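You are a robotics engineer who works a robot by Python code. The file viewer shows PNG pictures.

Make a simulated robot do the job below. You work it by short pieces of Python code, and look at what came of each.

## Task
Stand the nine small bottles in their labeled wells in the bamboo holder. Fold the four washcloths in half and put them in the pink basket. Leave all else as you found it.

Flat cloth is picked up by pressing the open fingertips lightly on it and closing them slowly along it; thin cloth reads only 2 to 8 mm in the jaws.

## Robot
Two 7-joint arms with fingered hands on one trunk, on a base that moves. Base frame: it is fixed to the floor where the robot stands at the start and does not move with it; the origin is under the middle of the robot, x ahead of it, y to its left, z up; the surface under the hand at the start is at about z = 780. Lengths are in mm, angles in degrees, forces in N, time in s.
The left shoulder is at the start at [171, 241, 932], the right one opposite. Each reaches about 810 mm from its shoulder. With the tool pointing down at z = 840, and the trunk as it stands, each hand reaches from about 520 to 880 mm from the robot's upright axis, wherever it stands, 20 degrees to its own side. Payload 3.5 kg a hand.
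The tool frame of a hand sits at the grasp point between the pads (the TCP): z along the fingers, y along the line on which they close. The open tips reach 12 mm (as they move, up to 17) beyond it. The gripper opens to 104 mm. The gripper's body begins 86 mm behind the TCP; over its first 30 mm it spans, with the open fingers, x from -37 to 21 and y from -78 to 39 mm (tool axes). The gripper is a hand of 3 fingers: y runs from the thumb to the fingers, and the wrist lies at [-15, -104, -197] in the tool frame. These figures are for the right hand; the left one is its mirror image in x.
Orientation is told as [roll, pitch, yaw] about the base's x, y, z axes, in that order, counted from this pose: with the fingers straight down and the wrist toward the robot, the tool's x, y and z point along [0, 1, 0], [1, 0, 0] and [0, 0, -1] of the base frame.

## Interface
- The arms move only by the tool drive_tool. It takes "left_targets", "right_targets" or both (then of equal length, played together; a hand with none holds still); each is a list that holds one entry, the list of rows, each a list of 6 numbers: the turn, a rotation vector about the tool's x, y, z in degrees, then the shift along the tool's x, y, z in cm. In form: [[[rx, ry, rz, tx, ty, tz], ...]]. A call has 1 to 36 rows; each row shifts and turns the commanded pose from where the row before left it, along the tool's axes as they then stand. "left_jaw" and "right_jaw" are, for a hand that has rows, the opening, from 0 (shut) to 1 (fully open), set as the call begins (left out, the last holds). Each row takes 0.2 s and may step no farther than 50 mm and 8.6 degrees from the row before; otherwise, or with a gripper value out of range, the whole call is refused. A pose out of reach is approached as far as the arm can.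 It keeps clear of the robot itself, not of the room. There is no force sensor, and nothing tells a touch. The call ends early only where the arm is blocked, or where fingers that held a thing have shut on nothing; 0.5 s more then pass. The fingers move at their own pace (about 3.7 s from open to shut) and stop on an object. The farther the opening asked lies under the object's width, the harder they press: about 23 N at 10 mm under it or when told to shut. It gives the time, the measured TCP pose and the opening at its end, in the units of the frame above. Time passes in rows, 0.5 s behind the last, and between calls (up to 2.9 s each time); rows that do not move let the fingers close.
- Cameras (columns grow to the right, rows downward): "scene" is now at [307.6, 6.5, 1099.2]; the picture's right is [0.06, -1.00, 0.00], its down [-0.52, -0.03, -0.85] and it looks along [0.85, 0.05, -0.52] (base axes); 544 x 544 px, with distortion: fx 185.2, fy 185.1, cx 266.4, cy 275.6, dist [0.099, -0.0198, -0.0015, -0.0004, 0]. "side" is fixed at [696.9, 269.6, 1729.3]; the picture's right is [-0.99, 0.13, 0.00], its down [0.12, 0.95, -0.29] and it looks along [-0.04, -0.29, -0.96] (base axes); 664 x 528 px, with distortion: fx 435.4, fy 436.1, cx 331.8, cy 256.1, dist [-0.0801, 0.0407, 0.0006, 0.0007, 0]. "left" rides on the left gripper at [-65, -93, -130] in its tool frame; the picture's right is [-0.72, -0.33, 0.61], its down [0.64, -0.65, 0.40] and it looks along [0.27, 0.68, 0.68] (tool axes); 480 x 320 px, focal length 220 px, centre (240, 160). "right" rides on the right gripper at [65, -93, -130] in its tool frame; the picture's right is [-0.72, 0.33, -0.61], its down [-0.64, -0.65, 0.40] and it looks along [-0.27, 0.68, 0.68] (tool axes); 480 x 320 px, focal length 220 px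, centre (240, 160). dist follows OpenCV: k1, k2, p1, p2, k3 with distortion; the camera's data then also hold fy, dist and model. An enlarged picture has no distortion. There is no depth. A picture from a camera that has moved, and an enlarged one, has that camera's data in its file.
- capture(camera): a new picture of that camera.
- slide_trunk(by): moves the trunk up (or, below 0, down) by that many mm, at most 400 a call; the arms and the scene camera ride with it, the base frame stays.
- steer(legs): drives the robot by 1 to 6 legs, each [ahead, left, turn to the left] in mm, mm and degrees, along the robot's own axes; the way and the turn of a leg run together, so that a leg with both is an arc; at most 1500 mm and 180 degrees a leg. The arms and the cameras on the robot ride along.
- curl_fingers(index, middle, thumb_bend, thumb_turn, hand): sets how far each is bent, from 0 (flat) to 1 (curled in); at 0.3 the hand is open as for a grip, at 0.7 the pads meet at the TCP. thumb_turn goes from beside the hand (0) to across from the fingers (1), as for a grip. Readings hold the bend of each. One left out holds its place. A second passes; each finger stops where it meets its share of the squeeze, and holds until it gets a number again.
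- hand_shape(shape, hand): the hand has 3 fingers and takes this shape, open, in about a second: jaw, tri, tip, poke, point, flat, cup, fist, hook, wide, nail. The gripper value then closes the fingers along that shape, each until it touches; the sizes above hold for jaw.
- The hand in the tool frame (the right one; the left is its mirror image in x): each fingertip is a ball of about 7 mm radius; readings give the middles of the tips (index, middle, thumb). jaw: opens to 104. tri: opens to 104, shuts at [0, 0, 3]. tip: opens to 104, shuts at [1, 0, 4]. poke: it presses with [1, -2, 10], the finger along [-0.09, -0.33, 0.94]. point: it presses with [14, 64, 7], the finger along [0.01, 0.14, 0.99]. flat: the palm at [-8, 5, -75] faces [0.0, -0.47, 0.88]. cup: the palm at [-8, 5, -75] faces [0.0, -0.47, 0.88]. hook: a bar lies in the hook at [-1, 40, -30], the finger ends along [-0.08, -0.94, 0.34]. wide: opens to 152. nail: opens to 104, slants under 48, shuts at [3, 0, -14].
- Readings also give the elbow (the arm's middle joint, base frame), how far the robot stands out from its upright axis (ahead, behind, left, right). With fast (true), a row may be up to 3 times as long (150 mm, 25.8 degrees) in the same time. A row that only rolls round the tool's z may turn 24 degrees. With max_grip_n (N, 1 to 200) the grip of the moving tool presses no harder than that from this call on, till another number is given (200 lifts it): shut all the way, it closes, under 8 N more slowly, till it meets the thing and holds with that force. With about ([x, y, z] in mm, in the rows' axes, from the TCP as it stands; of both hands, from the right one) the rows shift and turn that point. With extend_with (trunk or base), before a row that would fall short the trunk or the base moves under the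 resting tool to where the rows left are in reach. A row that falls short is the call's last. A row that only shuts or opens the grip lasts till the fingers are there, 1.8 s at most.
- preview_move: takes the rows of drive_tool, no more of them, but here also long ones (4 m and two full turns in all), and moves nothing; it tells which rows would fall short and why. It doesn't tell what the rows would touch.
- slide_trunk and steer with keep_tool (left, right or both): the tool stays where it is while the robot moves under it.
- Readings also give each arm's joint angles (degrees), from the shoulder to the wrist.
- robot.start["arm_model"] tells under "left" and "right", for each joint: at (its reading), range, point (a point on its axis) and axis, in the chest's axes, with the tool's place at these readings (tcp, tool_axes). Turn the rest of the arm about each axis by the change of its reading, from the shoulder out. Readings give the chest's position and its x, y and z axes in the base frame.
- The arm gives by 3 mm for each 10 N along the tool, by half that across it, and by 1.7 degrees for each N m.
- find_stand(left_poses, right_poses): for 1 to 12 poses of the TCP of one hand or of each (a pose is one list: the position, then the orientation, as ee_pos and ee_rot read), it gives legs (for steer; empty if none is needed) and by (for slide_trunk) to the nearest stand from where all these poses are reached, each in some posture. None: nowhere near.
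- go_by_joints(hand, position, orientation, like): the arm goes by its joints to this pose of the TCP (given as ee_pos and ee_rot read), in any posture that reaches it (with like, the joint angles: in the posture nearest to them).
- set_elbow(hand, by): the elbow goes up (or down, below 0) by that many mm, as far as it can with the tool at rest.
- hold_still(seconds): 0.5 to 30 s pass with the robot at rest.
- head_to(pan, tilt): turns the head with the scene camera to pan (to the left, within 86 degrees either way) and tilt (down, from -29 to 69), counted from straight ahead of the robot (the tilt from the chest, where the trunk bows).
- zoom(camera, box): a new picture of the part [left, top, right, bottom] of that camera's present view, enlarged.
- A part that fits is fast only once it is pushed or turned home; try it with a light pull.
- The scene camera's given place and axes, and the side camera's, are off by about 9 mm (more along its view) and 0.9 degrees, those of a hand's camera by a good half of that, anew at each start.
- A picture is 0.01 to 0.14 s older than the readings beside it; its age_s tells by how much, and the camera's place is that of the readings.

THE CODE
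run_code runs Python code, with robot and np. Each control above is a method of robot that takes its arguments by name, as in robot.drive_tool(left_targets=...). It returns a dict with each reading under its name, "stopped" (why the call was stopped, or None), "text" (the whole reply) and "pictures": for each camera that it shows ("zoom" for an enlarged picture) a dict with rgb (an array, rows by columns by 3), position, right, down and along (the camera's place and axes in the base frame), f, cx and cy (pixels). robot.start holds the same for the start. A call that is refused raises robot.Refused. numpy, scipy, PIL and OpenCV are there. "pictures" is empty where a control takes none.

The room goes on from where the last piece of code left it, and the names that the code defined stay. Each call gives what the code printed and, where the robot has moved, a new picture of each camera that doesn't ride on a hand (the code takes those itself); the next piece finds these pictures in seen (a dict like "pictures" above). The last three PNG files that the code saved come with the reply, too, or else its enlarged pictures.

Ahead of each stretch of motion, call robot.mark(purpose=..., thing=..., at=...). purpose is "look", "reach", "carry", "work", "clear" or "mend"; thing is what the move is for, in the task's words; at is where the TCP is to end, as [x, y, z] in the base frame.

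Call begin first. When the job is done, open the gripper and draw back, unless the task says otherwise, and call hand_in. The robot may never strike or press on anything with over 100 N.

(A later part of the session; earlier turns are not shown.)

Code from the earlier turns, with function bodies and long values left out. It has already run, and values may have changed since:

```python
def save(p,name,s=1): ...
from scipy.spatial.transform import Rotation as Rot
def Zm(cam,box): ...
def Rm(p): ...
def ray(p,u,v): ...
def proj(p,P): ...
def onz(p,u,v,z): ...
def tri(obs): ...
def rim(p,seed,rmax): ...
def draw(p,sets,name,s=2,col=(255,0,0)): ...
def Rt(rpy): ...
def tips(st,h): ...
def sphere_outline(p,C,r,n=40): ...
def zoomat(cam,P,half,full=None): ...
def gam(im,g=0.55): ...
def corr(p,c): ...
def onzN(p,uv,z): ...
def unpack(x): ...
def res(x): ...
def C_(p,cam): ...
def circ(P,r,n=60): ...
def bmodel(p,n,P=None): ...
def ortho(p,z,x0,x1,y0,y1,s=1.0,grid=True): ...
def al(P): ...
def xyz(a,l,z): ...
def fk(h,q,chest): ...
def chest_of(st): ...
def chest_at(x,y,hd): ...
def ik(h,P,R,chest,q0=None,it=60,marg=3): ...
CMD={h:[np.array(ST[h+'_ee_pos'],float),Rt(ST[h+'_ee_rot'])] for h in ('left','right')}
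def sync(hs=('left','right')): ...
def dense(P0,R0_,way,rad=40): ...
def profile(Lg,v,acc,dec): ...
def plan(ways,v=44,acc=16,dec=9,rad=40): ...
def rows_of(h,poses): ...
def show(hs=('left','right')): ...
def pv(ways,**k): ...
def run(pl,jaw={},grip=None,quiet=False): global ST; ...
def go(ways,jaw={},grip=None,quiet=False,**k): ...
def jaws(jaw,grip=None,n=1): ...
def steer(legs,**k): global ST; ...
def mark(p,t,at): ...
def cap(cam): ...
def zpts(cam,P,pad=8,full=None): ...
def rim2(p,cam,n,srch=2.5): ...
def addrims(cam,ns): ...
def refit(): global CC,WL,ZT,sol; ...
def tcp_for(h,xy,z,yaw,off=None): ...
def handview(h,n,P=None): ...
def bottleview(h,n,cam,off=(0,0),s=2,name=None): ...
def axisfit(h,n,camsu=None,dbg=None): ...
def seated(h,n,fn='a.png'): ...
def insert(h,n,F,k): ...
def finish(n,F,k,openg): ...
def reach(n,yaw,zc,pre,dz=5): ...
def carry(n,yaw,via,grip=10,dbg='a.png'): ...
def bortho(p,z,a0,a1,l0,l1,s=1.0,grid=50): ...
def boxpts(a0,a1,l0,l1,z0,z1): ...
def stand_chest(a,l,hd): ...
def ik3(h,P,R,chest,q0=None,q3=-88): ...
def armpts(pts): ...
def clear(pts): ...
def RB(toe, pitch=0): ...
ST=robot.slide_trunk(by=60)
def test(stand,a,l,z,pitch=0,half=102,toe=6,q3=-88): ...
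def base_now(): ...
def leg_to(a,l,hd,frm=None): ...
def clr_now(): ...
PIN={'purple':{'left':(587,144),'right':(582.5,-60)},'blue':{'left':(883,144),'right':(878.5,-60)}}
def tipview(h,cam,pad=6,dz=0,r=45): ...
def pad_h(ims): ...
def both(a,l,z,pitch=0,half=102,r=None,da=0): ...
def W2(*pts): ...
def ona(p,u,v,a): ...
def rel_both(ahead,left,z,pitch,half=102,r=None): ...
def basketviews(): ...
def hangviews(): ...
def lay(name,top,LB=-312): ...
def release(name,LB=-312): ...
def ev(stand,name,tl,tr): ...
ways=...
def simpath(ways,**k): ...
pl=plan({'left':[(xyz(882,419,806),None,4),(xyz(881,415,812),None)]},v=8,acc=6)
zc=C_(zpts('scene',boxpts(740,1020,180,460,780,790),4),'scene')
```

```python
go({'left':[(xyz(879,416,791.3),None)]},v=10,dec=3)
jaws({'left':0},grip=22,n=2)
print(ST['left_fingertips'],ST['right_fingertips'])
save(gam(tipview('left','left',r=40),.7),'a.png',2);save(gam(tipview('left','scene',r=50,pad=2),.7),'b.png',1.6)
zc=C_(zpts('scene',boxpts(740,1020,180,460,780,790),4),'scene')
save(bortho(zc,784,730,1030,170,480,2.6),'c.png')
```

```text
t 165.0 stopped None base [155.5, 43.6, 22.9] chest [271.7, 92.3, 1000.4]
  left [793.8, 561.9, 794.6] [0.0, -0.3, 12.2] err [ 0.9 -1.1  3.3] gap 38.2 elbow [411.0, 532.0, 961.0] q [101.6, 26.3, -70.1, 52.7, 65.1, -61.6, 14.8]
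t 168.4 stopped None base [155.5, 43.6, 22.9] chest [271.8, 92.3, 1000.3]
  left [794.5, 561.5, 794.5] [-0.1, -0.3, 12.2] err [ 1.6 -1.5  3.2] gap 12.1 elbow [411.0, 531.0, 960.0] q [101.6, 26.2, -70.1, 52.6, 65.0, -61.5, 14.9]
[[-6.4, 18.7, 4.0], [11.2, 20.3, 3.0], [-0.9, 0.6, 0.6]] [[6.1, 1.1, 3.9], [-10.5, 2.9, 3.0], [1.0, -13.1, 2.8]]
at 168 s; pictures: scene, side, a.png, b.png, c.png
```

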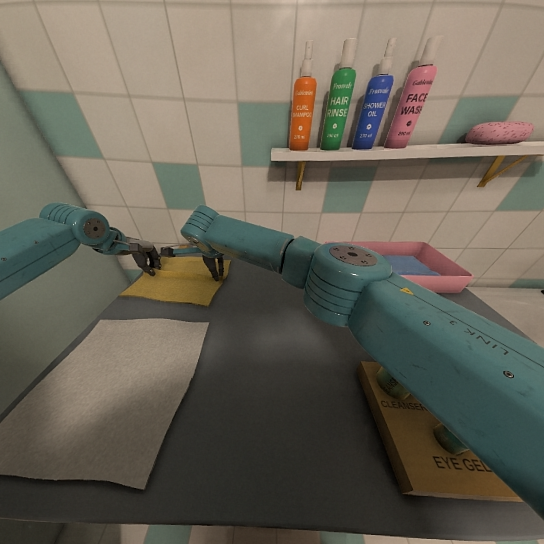

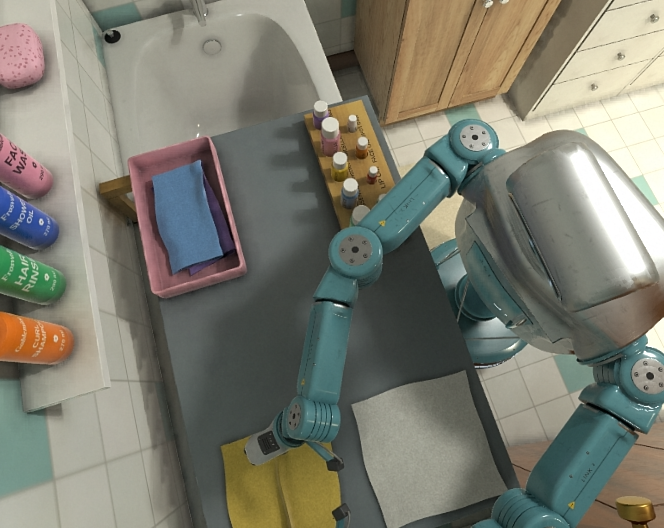

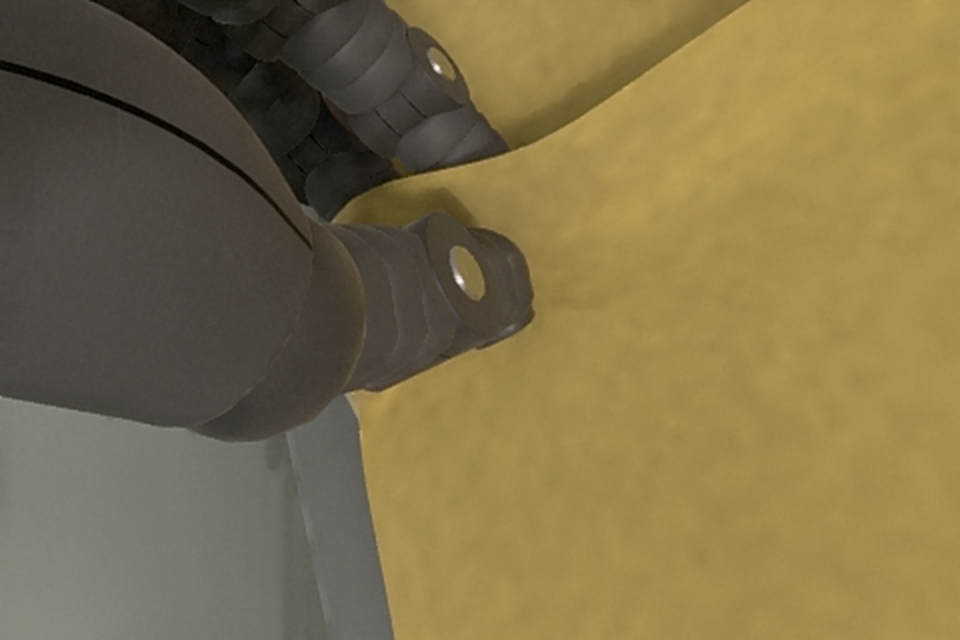

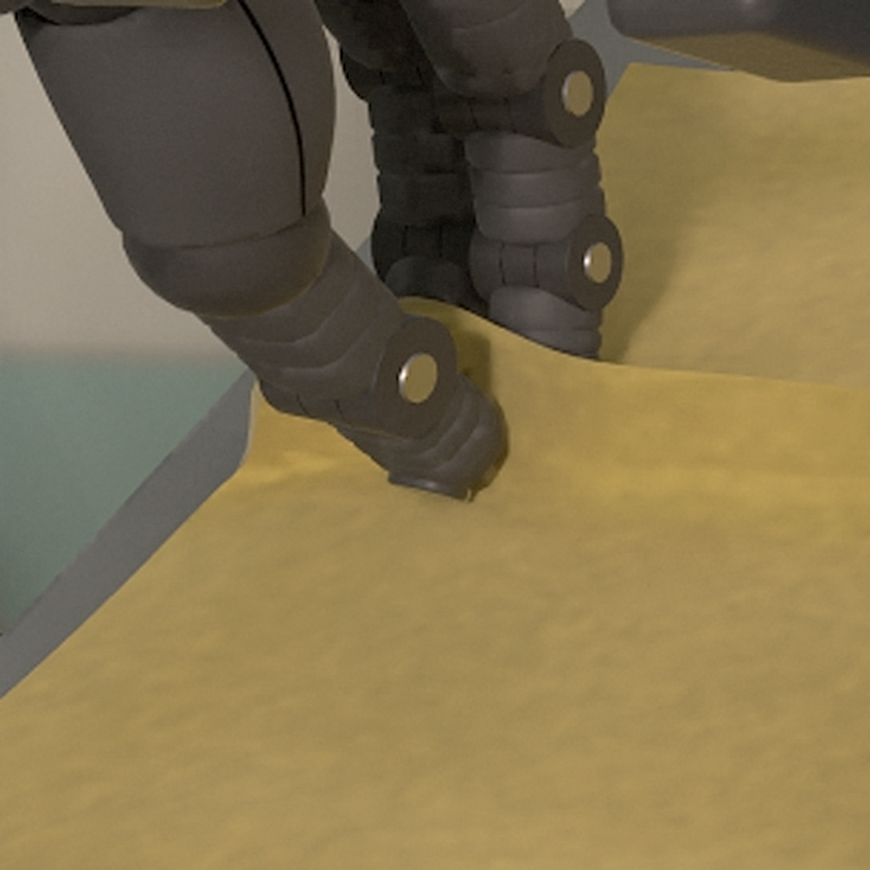

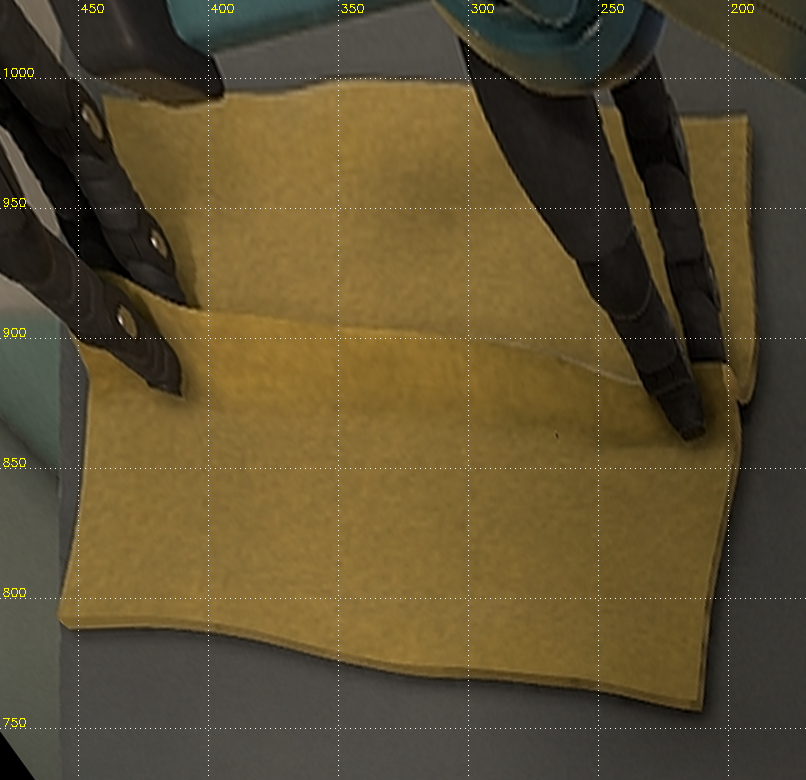

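```python
TOE={'left':0,'right':8};HALF=100.5;DA=-5
def both(a,l,z,pitch=0,r=None,da=None):
    da=DA if da is None else da
    return {h:(xyz(a+s*da,l+s*HALF,z),RB(TOE[h],pitch))+(() if r is None else (r,)) for h,s in (('left',1),('right',-1))}
def rel_both(ahead,left,z,pitch,r=None):
    p,hd=base_now();t=np.radians(hd);ea=np.array([np.cos(t),np.sin(t),0]);el=np.array([-np.sin(t),np.cos(t),0]);Rz=Rot.from_euler('z',hd-10.05,degrees=True).as_matrix()
    return {h:(np.r_[p,z]+(ahead+s*DA)*ea+(left+s*HALF)*el,Rz@RB(TOE[h],pitch))+(() if r is None else (r,)) for h,s in (('left',1),('right',-1))}
ways=W2(both(877,312,905,9,r=35,da=0),rel_both(800,-20,988,25))
r=pv(ways,v=24);simpath(ways,v=24);assert 'every row is in reach' in r['text']
mark('work','yellow washcloth',ways['right'][-1][0])
go(ways,v=24,acc=5,dec=6);clr_now();print(ST['left_fingertips'],ST['right_fingertips'])
hangviews()
```

```text
14 rows: every row is in reach
left fingertips at the last pose, as now bent (base frame): [[877.0, 429.0, 992.0], [871.0, 446.0, 994.0], [858.0, 428.0, 987.0]]
right fingertips at the last pose, as now bent (base frame): [[944.0, 253.0, 984.0], [955.0, 240.0, 988.0], [936.0, 242.0, 980.0]]
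left -70 min door,knob,bottles,q4,-err [ 42.  38. 418.  54.  -0.]
left -86 min door,knob,bottles,q4,-err [ 36.  41. 418.  54.  -0.]
right -70 min door,knob,bottles,q4,-err [447. 462.  32.  44.  -0.]
right -86 min door,knob,bottles,q4,-err [447. 462.  44.  44.  -0.]
t 172.7 stopped None base [155.4, 43.6, 22.9] chest [272.0, 92.6, 1001.0]
  left [857.0, 427.9, 986.9] [-0.1, -24.9, 23.2] err [ 0.3 -0.7 -1.1] gap 11.7 elbow [448.0, 484.0, 1031.0] q [115.7, 14.9, -72.8, 68.8, 38.7, -70.8, 54.6]
  right [944.8, 247.5, 987.6] [-3.9, -24.7, 31.7] err [ 0.2 -0.1 -0.4] gap 0.0 elbow [681.0, -90.0, 1044.0] q [119.1, 22.2, -79.0, 69.0, 49.3, -60.8, 44.4]
  left clear door,knob,bottles (110, 89, 417) al [918.5 271.8 986.9]
  right clear door,knob,bottles (609, 593, 70) al [973.5  78.8 987.6]
  stand [162.  16.] 23.1
[[-6.4, 18.7, 4.0], [11.2, 20.3, 3.0], [0.3, 1.4, 0.7]] [[7.1, 3.1, 4.1], [-10.9, 3.9, 3.9], [0.6, -12.6, 2.9]]
at 173 s; pictures: scene, side, a.png, b.png, c.png
```

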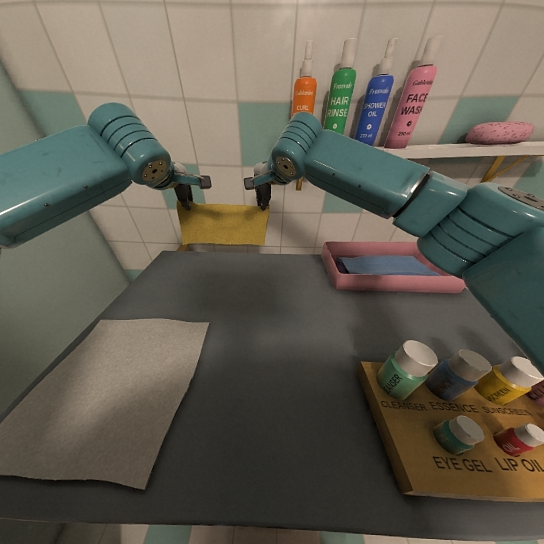

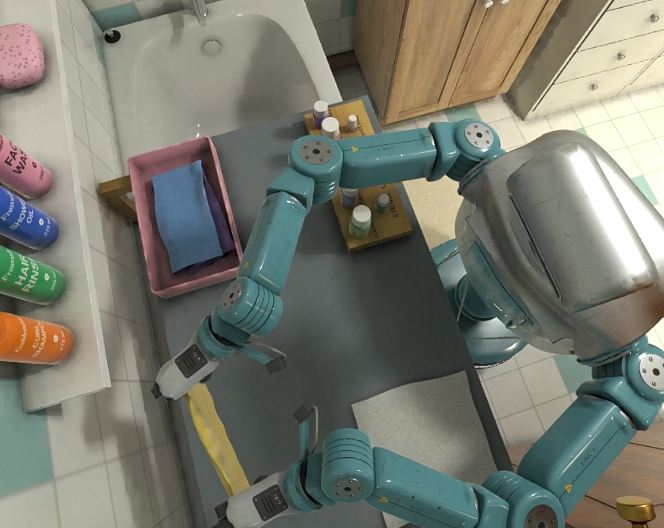

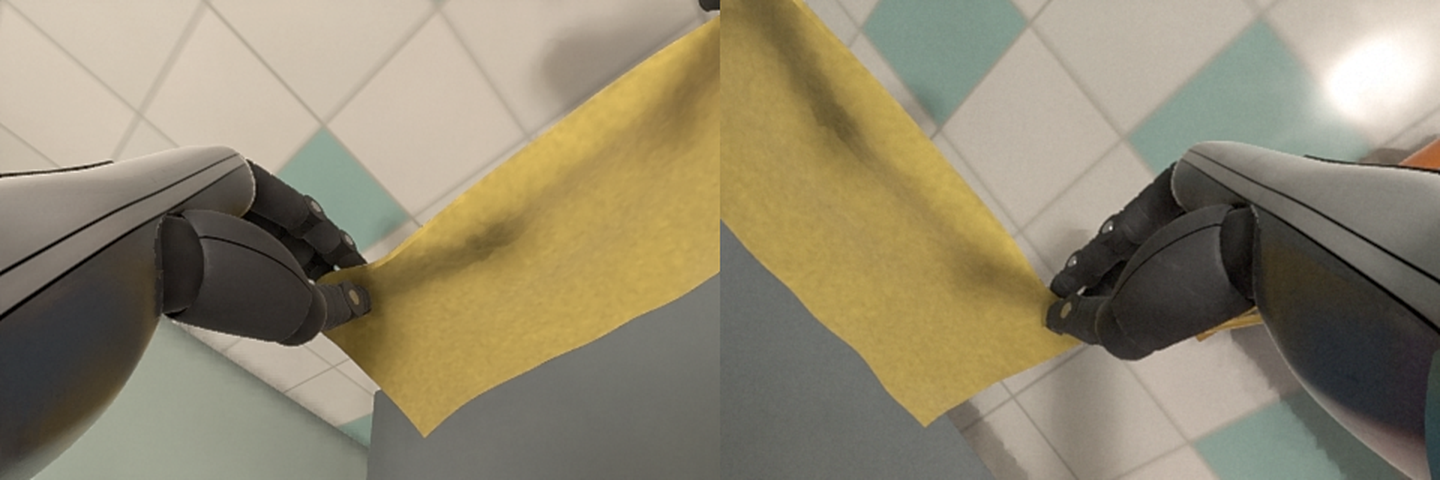

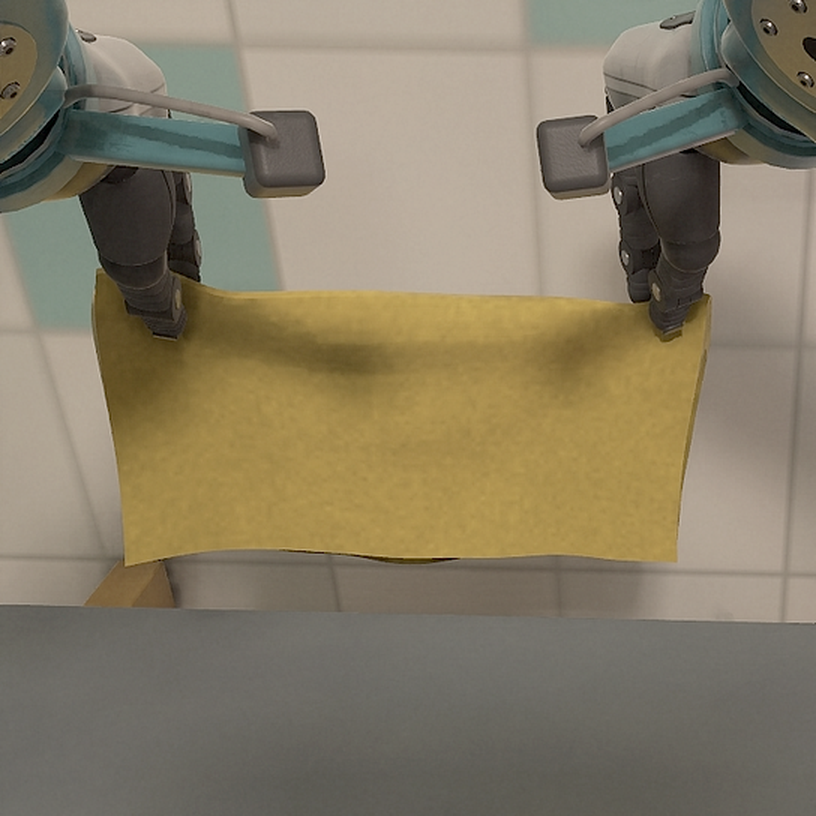

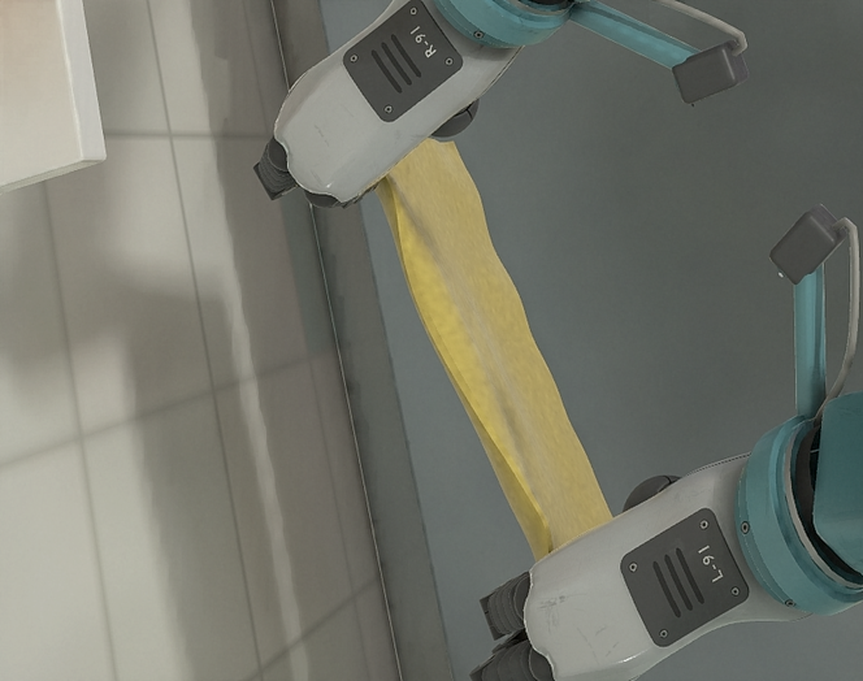

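```python
mark('carry','yellow washcloth',xyz(950,-414,988))
steer([leg_to(152,-296,10.05)]);clr_now()
zs_=C_(zpts('scene',boxpts(840,1040,-480,-140,780,1020),4),'scene');save(zs_,'a.png',1.5)
print(ST['left_fingertips'],ST['right_fingertips'])
```

```text
t 175.5 stopped None base [203.0, -261.7, 10.2] chest [324.6, -241.4, 1001.0]
  left [969.7, -44.9, 987.5] [-0.1, -24.9, 10.4] err [0. 0. 0.] gap 11.7 elbow [583.0, 101.0, 1031.0] q [115.7, 14.9, -72.7, 68.7, 38.7, -70.8, 54.5]
  right [1015.1, -240.6, 987.4] [-3.9, -24.7, 18.8] err [0. 0. 0.] gap 0.0 elbow [682.0, -511.0, 1044.0] q [119.1, 22.2, -79.0, 69.0, 49.3, -60.8, 44.3]
  left clear door,knob,bottles (493, 452, 122) al [ 947.  -213.4  987.5]
  right clear door,knob,bottles (989, 942, 159) al [ 957.5 -414.1  987.4]
  stand [ 152. -295.] 10.2
[[-6.4, 18.7, 4.0], [11.2, 20.3, 3.0], [-1.0, 2.9, 0.8]] [[7.1, 3.1, 4.1], [-10.9, 3.9, 3.9], [0.6, -12.6, 2.9]]
at 177 s; pictures: scene, side, a.png
```

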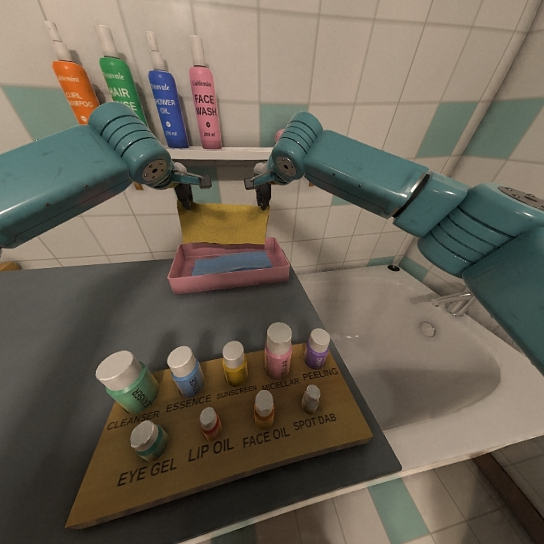

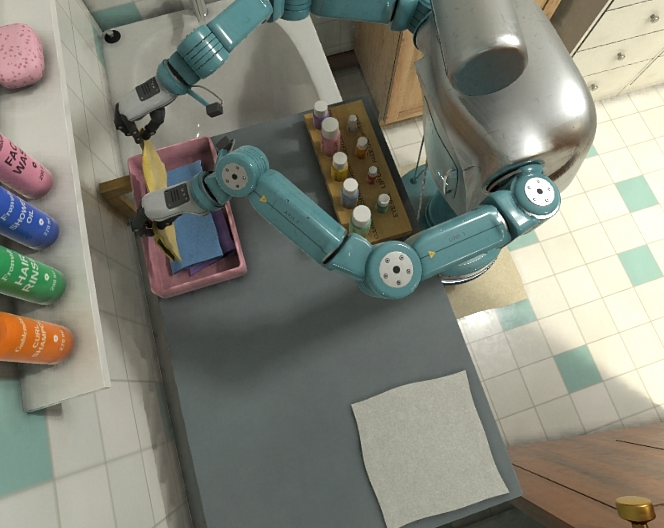

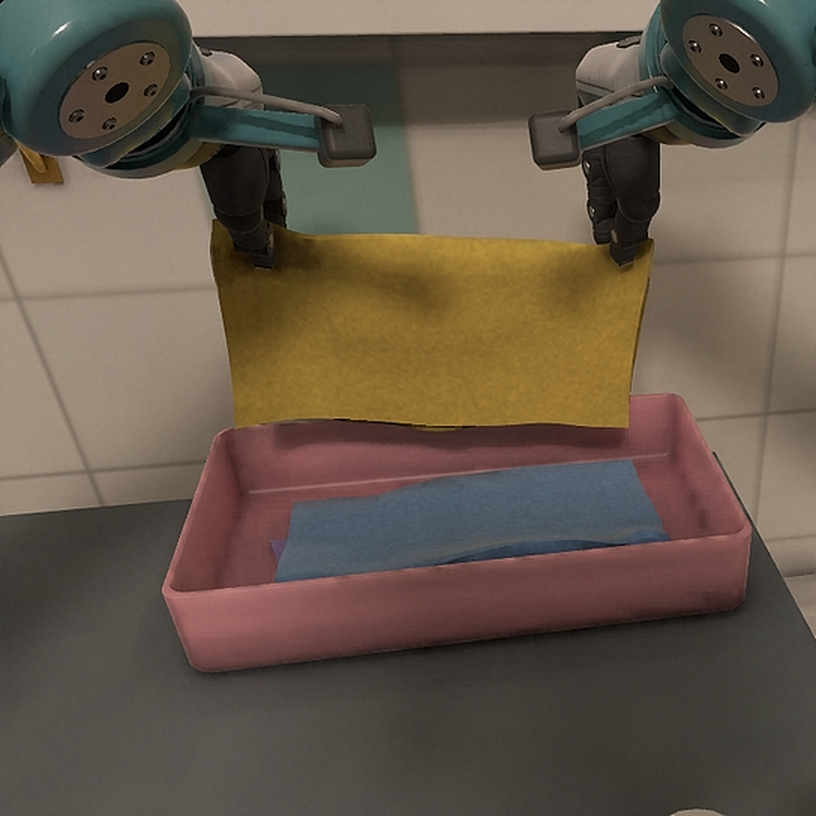

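```python
def lay2(name,PL,PR,LB=-315):
    pit=[30,30,27,14,0];rr=[18,8,12,20,0]
    ways={h:[(xyz(a,LB+s*HALF,z),RB(TOE[h],p),r_) for (a,z),p,r_ in zip(Pp,pit,rr)] for h,s,Pp in (('left',1,PL),('right',-1,PR))}
    r=pv(ways,v=18,acc=6,dec=4);assert 'every row is in reach' in r['text']
    mark('carry',name+' washcloth',ways['right'][-1][0])
    go(ways,v=18,acc=6,dec=4);clr_now()
lay2('yellow',[(995,955),(1002,920),(984,906),(944,865),(903,830)],[(1006,965),(1014,933),(995,919),(951,874),(906,831)])
basketviews()
```

```text
19 rows: every row is in reach
left fingertips at the last pose, as now bent (base frame): [[946.0, -56.0, 826.0], [945.0, -39.0, 827.0], [929.0, -54.0, 829.0]]
right fingertips at the last pose, as now bent (base frame): [[965.0, -244.0, 827.0], [972.0, -260.0, 827.0], [953.0, -254.0, 828.0]]
t 181.3 stopped None base [203.1, -262.2, 10.2] chest [324.4, -241.9, 1001.5]
  left [927.1, -53.4, 830.2] [0.1, 0.1, 10.0] err [0.5 0.2 0.2] gap 11.7 elbow [589.0, 89.0, 976.0] q [104.9, 12.5, -72.5, 62.6, 50.4, -76.9, 48.1]
  right [964.7, -251.8, 831.5] [0.0, 0.0, 18.1] err [ 0.1 -0.8  0.5] gap 0.0 elbow [687.0, -506.0, 990.0] q [108.3, 21.4, -79.2, 66.2, 61.8, -68.8, 39.0]
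  left clear door,knob,bottles (499, 455, 78) al [ 903.6 -214.4  830.2]
  right clear door,knob,bottles (994, 942, 126) al [ 906.  -416.3  831.5]
  stand [ 152. -295.] 10.2
at 181 s; pictures: scene, side, a.png, b.png, c.png
```

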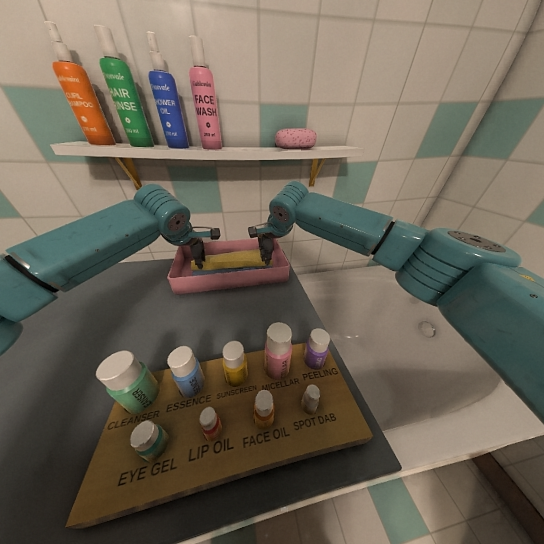

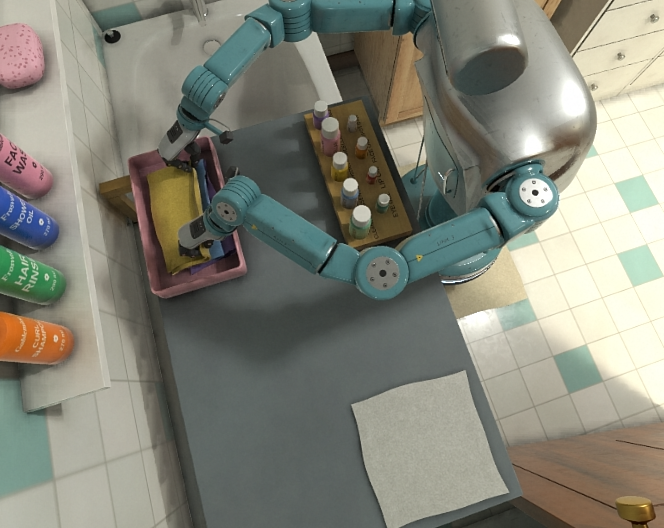

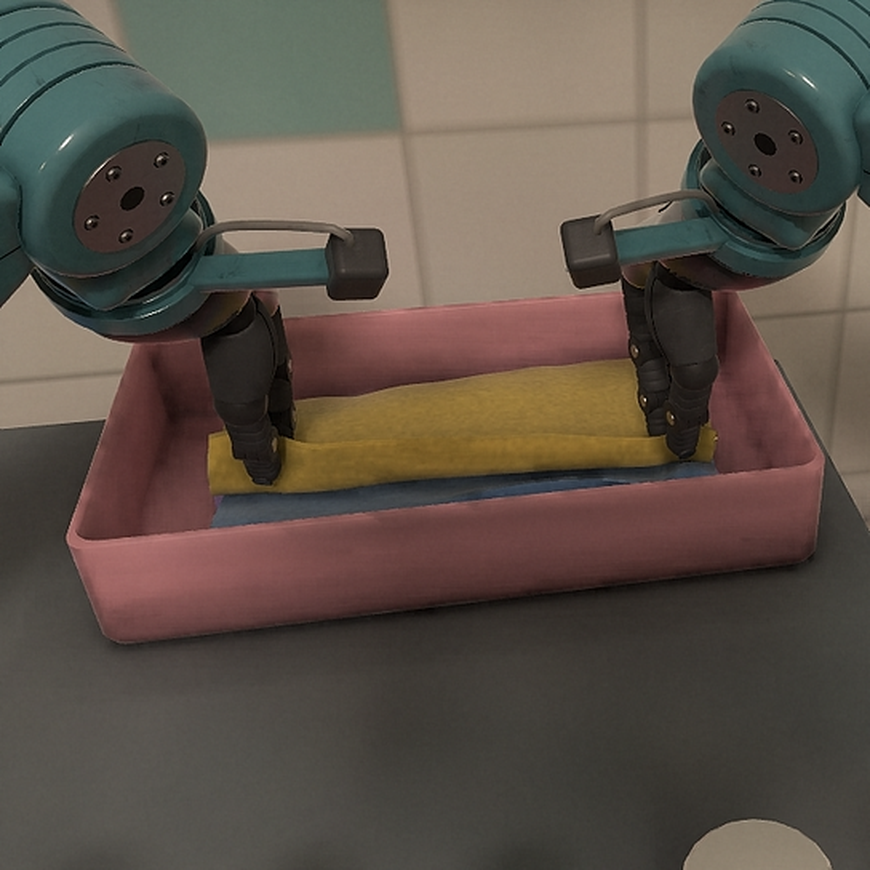

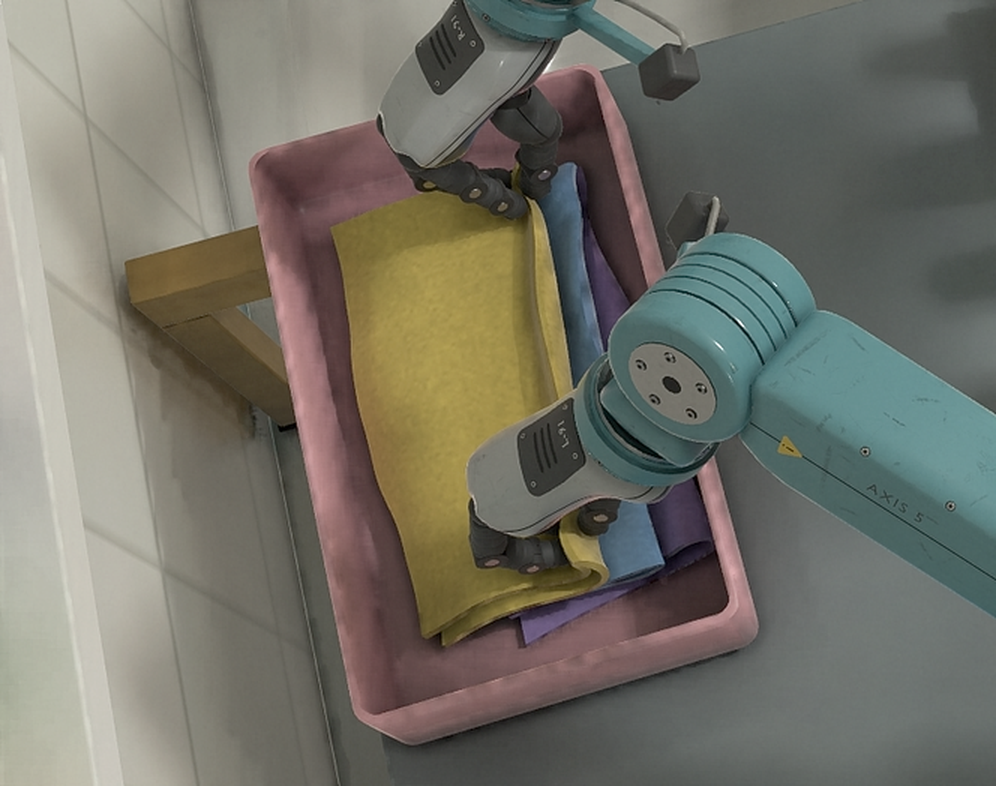

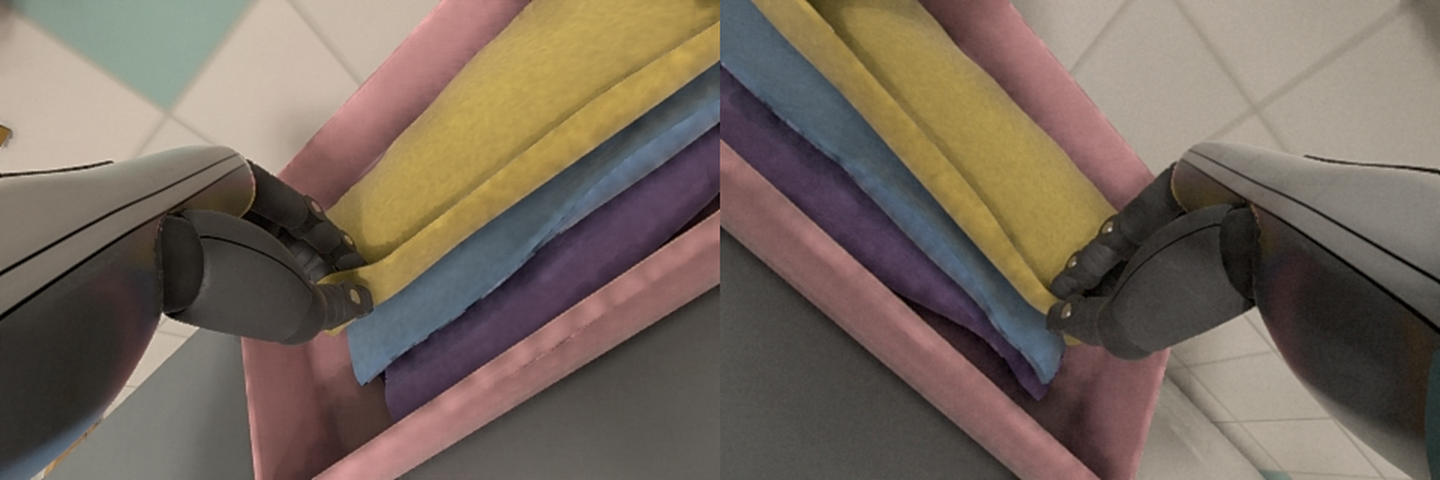

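```python
mark('clear','yellow washcloth',xyz(872,-415,935))
jaws({'left':38,'right':32})
basketviews()
```

```text
t 183.1 stopped None base [203.1, -262.2, 10.2] chest [324.4, -241.8, 1001.5]
  left [927.0, -53.0, 830.1] [0.1, 0.1, 10.0] err [0.4 0.6 0.1] gap 39.4 elbow [589.0, 89.0, 976.0] q [104.9, 12.5, -72.5, 62.6, 50.4, -76.9, 48.1]
  right [964.8, -250.9, 831.4] [0.0, 0.1, 18.1] err [0.2 0.1 0.4] gap 33.5 elbow [687.0, -505.0, 991.0] q [108.4, 21.2, -79.3, 66.0, 61.8, -68.9, 38.9]
at 183 s; pictures: scene, side, a.png, b.png, c.png
```

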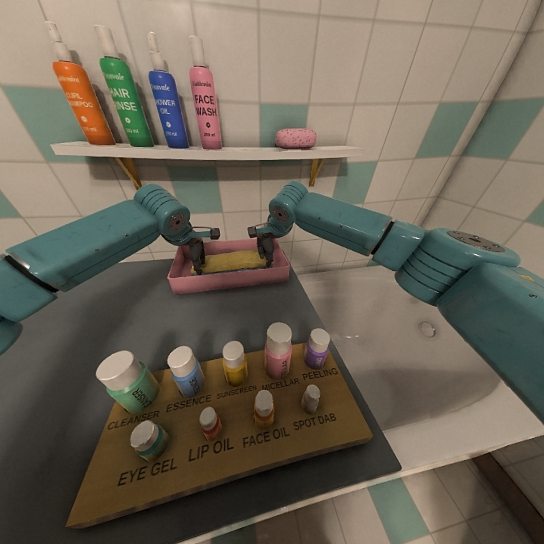

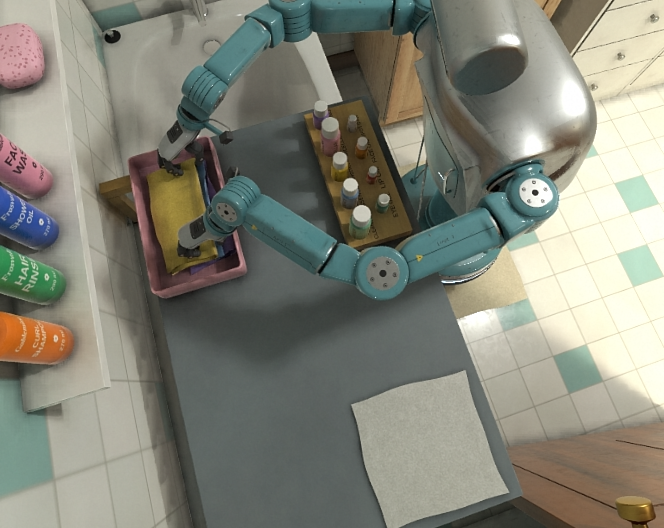

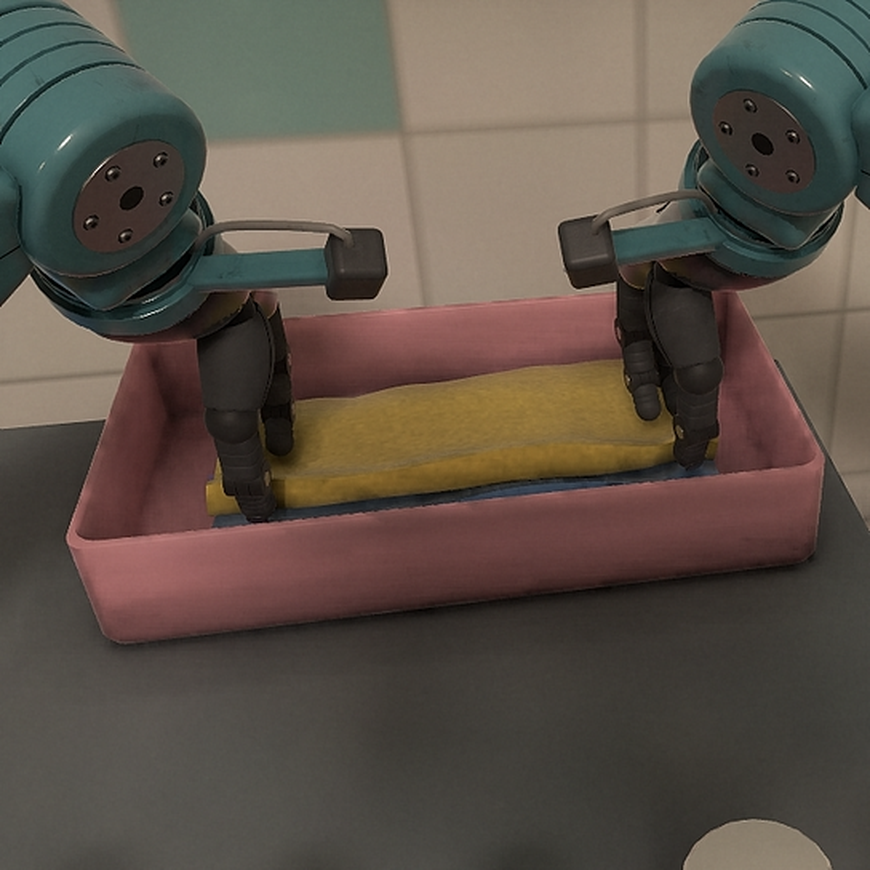

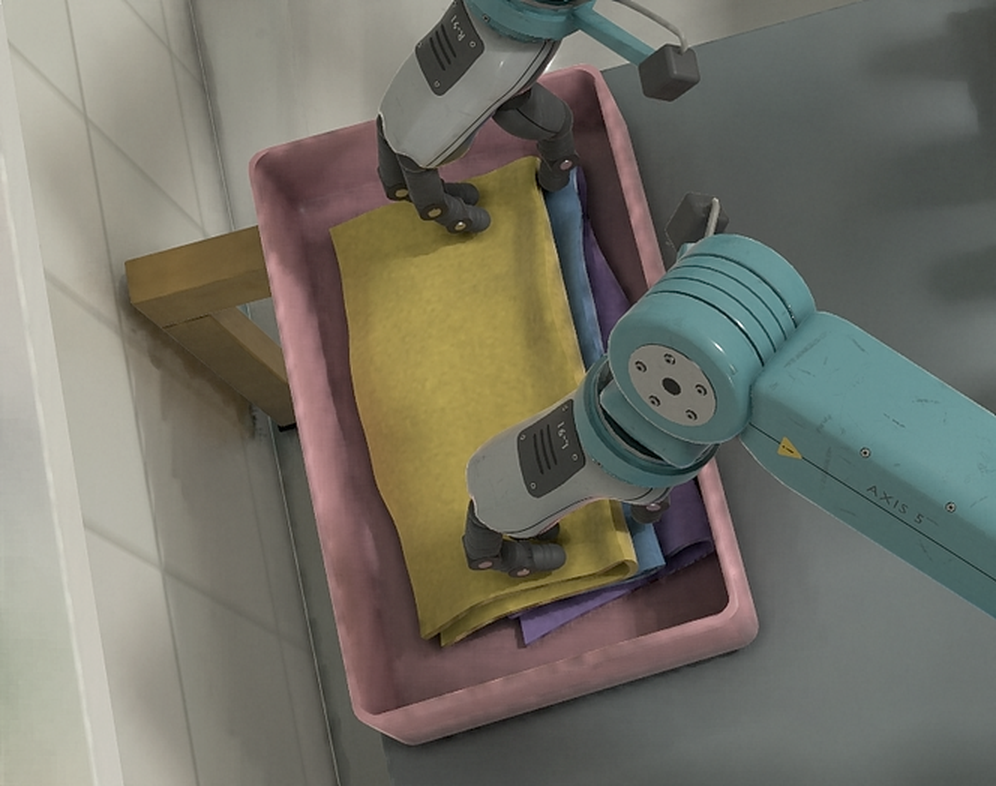

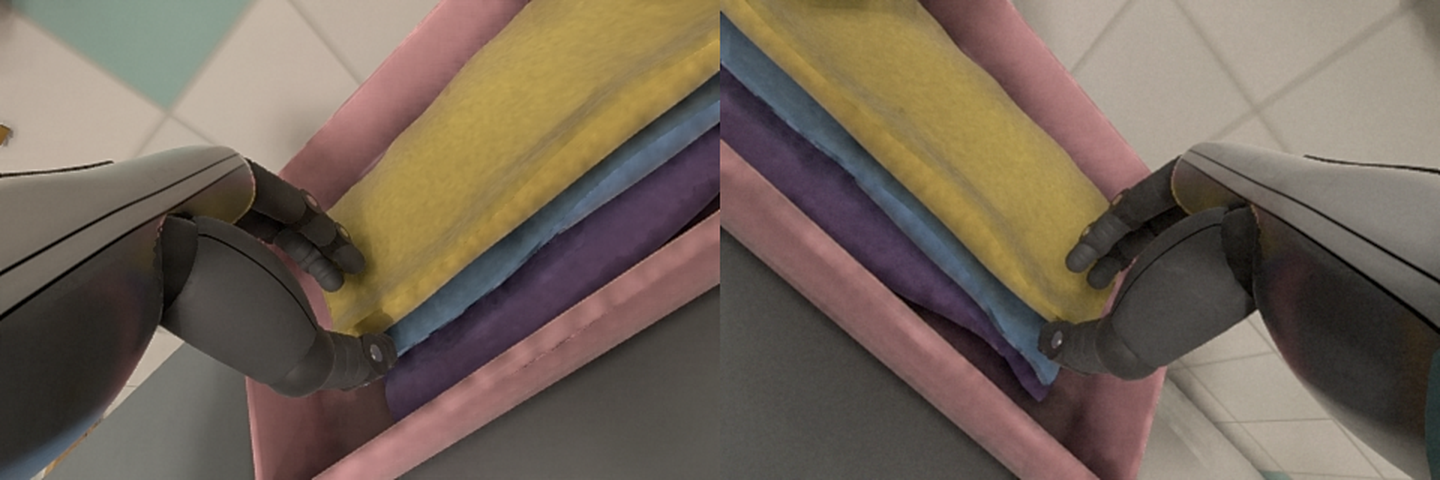

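```python
TOE={'left':0,'right':8};HALF=102;DA=0
ways={h:[(CMD[h][0]+[0,0,42],None,20),both(872,-315,935,0)[h]] for h in ('left','right')}
go(ways,jaw={'left':38,'right':38},v=30,acc=5);clr_now()
R_=[ev((a,l,hd),'white',tl,10) for a in (-90,-65,-40,-15) for l in (-170,-145,-120,-95,-70) for hd in (32,37,42,47) for tl in (2,10)]
for x in sorted([r for r in R_ if r and r[1]>=32],reverse=True)[:14]: print(x)
zb=C_(zpts('side',boxpts(830,1050,-490,-130,780,840),4),'side');save(zb,'a.png',1.5)
```

```text
t 185.1 stopped None base [203.1, -262.2, 10.2] chest [324.5, -241.8, 1001.1]
  left [895.0, -57.5, 934.7] [0.0, 0.0, 10.0] err [-0.8  0.1 -0.3] gap 39.4 elbow [584.0, 99.0, 1028.0] q [114.7, 14.4, -68.8, 68.7, 56.7, -88.7, 48.6]
  right [931.2, -258.6, 935.4] [0.0, 0.0, 18.1] err [-0.2 -0.2  0.4] gap 38.2 elbow [681.0, -520.0, 1042.0] q [118.5, 23.8, -76.1, 72.6, 68.1, -80.4, 40.2]
  left clear door,knob,bottles (494, 453, 119) al [ 871.2 -212.8  934.7]
  right clear door,knob,bottles (989, 942, 163) al [ 871.8 -417.1  935.4]
  stand [ 152. -295.] 10.2
(50, 38, (-15, -170, 37), 10, 10, [(78, 50, 505), (77, 51, 507), (299, 271, 114), (299, 271, 118)])
(37, 33, (-65, -120, 32), 10, 10, [(71, 37, 514), (71, 38, 514), (299, 271, 154), (299, 271, 160)])
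(35, 40, (-40, -120, 37), 10, 10, [(70, 35, 514), (70, 36, 515), (299, 271, 88), (299, 271, 96)])
(34, 47, (-15, -145, 37), 10, 10, [(70, 34, 514), (69, 35, 515), (299, 271, 84), (299, 271, 91)])
(34, 41, (-15, -120, 42), 10, 10, [(70, 34, 514), (69, 35, 515), (299, 271, 43), (299, 271, 58)])
(34, 32, (-65, -120, 32), 2, 10, [(63, 34, 522), (62, 35, 523), (299, 271, 154), (299, 271, 160)])
(32, 34, (-40, -120, 37), 2, 10, [(61, 32, 523), (61, 32, 525), (299, 271, 88), (299, 271, 96)])
(31, 35, (-15, -120, 42), 2, 10, [(61, 31, 524), (60, 31, 525), (299, 271, 43), (299, 271, 58)])
(30, 42, (-15, -145, 37), 2, 10, [(61, 30, 524), (60, 31, 525), (299, 271, 84), (299, 271, 91)])
(27, 37, (-90, -70, 32), 10, 10, [(66, 27, 516), (65, 27, 515), (299, 271, 131), (299, 271, 142)])
(25, 39, (-65, -70, 37), 10, 10, [(64, 25, 516), (64, 25, 515), (299, 271, 83), (299, 271, 92)])
(24, 39, (-40, -70, 42), 10, 10, [(64, 24, 516), (63, 25, 515), (299, 271, 43), (299, 271, 59)])
(23, 47, (-65, -95, 32), 10, 10, [(63, 23, 515), (62, 24, 515), (299, 271, 124), (299, 271, 133)])
(23, 44, (-40, -120, 32), 10, 10, [(64, 23, 516), (63, 24, 515), (299, 271, 120), (299, 271, 128)])
at 185 s; pictures: scene, side, a.png
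```

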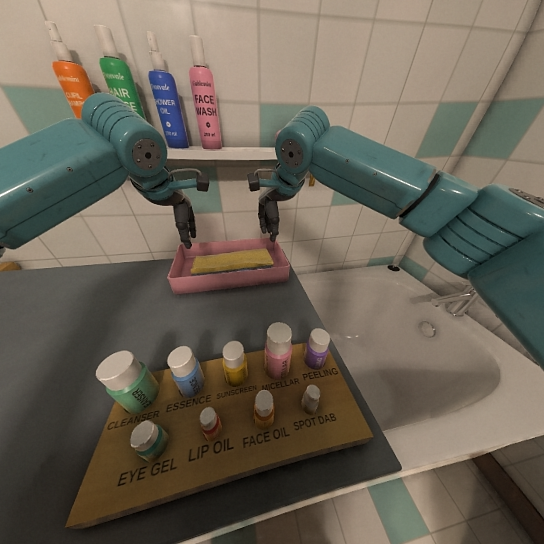

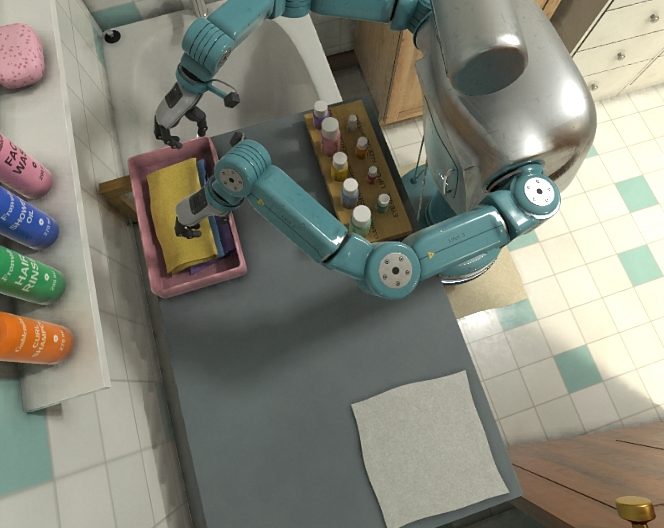

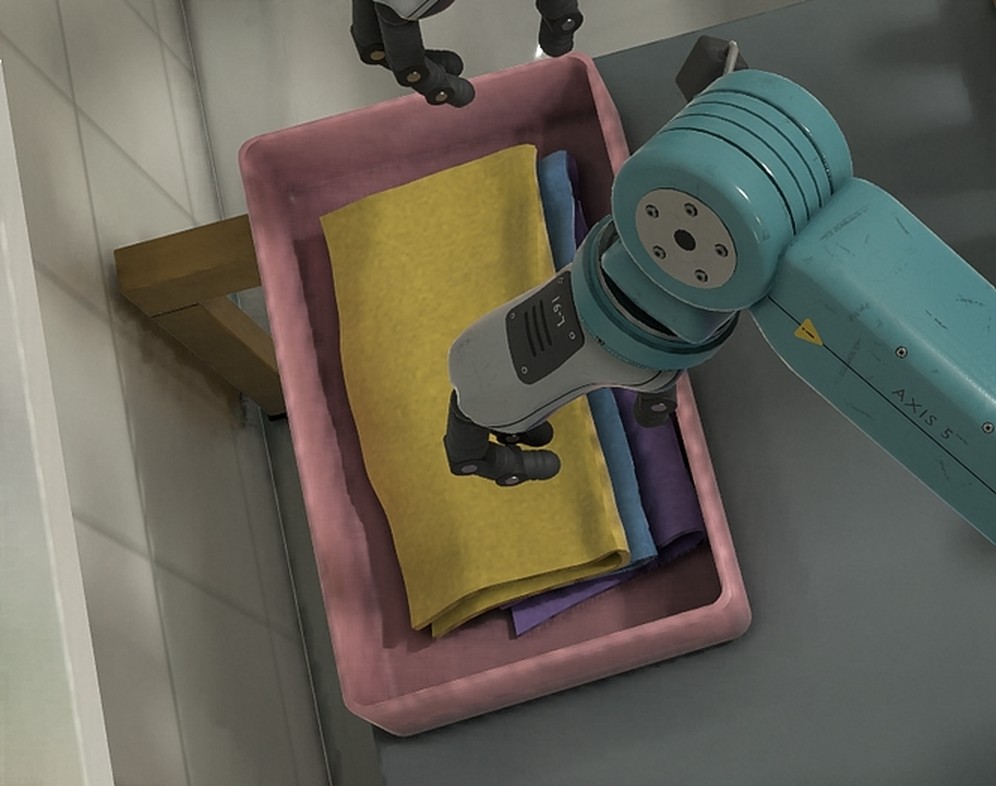

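```python
mark('reach','white washcloth',xyz(582.5,216,792))
steer([leg_to(-15,-164,37)]);clr_now()
TY={'left':8,'right':10}
PIN['white']={'left':(587,418),'right':(582.5,217)}
ways={h:[(xyz(*PIN['white'][h],830)+xyz(-3,-3,0),RB(TY[h]),15),(xyz(*PIN['white'][h],791.6),None)] for h in ('left','right')}
pv(ways,v=26,dec=3);simpath(ways,v=26,dec=3)
zc=C_(zpts('side',boxpts(440,730,180,470,780,790),4),'side')
save(bortho(zc,784,430,730,170,480,2.6),'a.png')
```

```text
t 187.1 stopped None base [13.5, -162.0, 36.5] chest [113.1, -89.8, 1001.2]
  left [542.4, 329.7, 935.1] [0.0, 0.0, 36.4] err [0. 0. 0.] gap 39.4 elbow [195.0, 330.0, 1028.0] q [114.8, 14.3, -68.8, 68.5, 56.7, -88.7, 48.4]
  right [664.0, 165.4, 935.2] [0.0, 0.0, 44.5] err [0. 0. 0.] gap 38.2 elbow [556.1, -180.0, 1042.0] q [118.5, 23.7, -76.1, 72.5, 68.1, -80.4, 40.2]
  left clear door,knob,bottles (198, 150, 360) al [591.6 230.  935.1]
  right clear door,knob,bottles (535, 536, 108) al [682.7  47.  935.2]
  stand [ -16. -164.] 36.6
15 rows: every row is in reach
left fingertips at the last pose, as now bent (base frame): [[532.0, 516.0, 788.0], [527.0, 532.0, 789.0], [480.0, 505.0, 789.0]]
right fingertips at the last pose, as now bent (base frame): [[559.0, 329.0, 787.0], [565.0, 313.0, 787.0], [511.0, 305.0, 789.0]]
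left -70 min door,knob,bottles,q4,-err [ 75.  45. 366.  40.  -0.]
left -86 min door,knob,bottles,q4,-err [ 74.  45. 365.  40.  -0.]
right -70 min door,knob,bottles,q4,-err [298. 269.  62.  41.  -0.]
right -86 min door,knob,bottles,q4,-err [298. 269.  95.  41.  -0.]
at 187 s; pictures: scene, side, a.png
```

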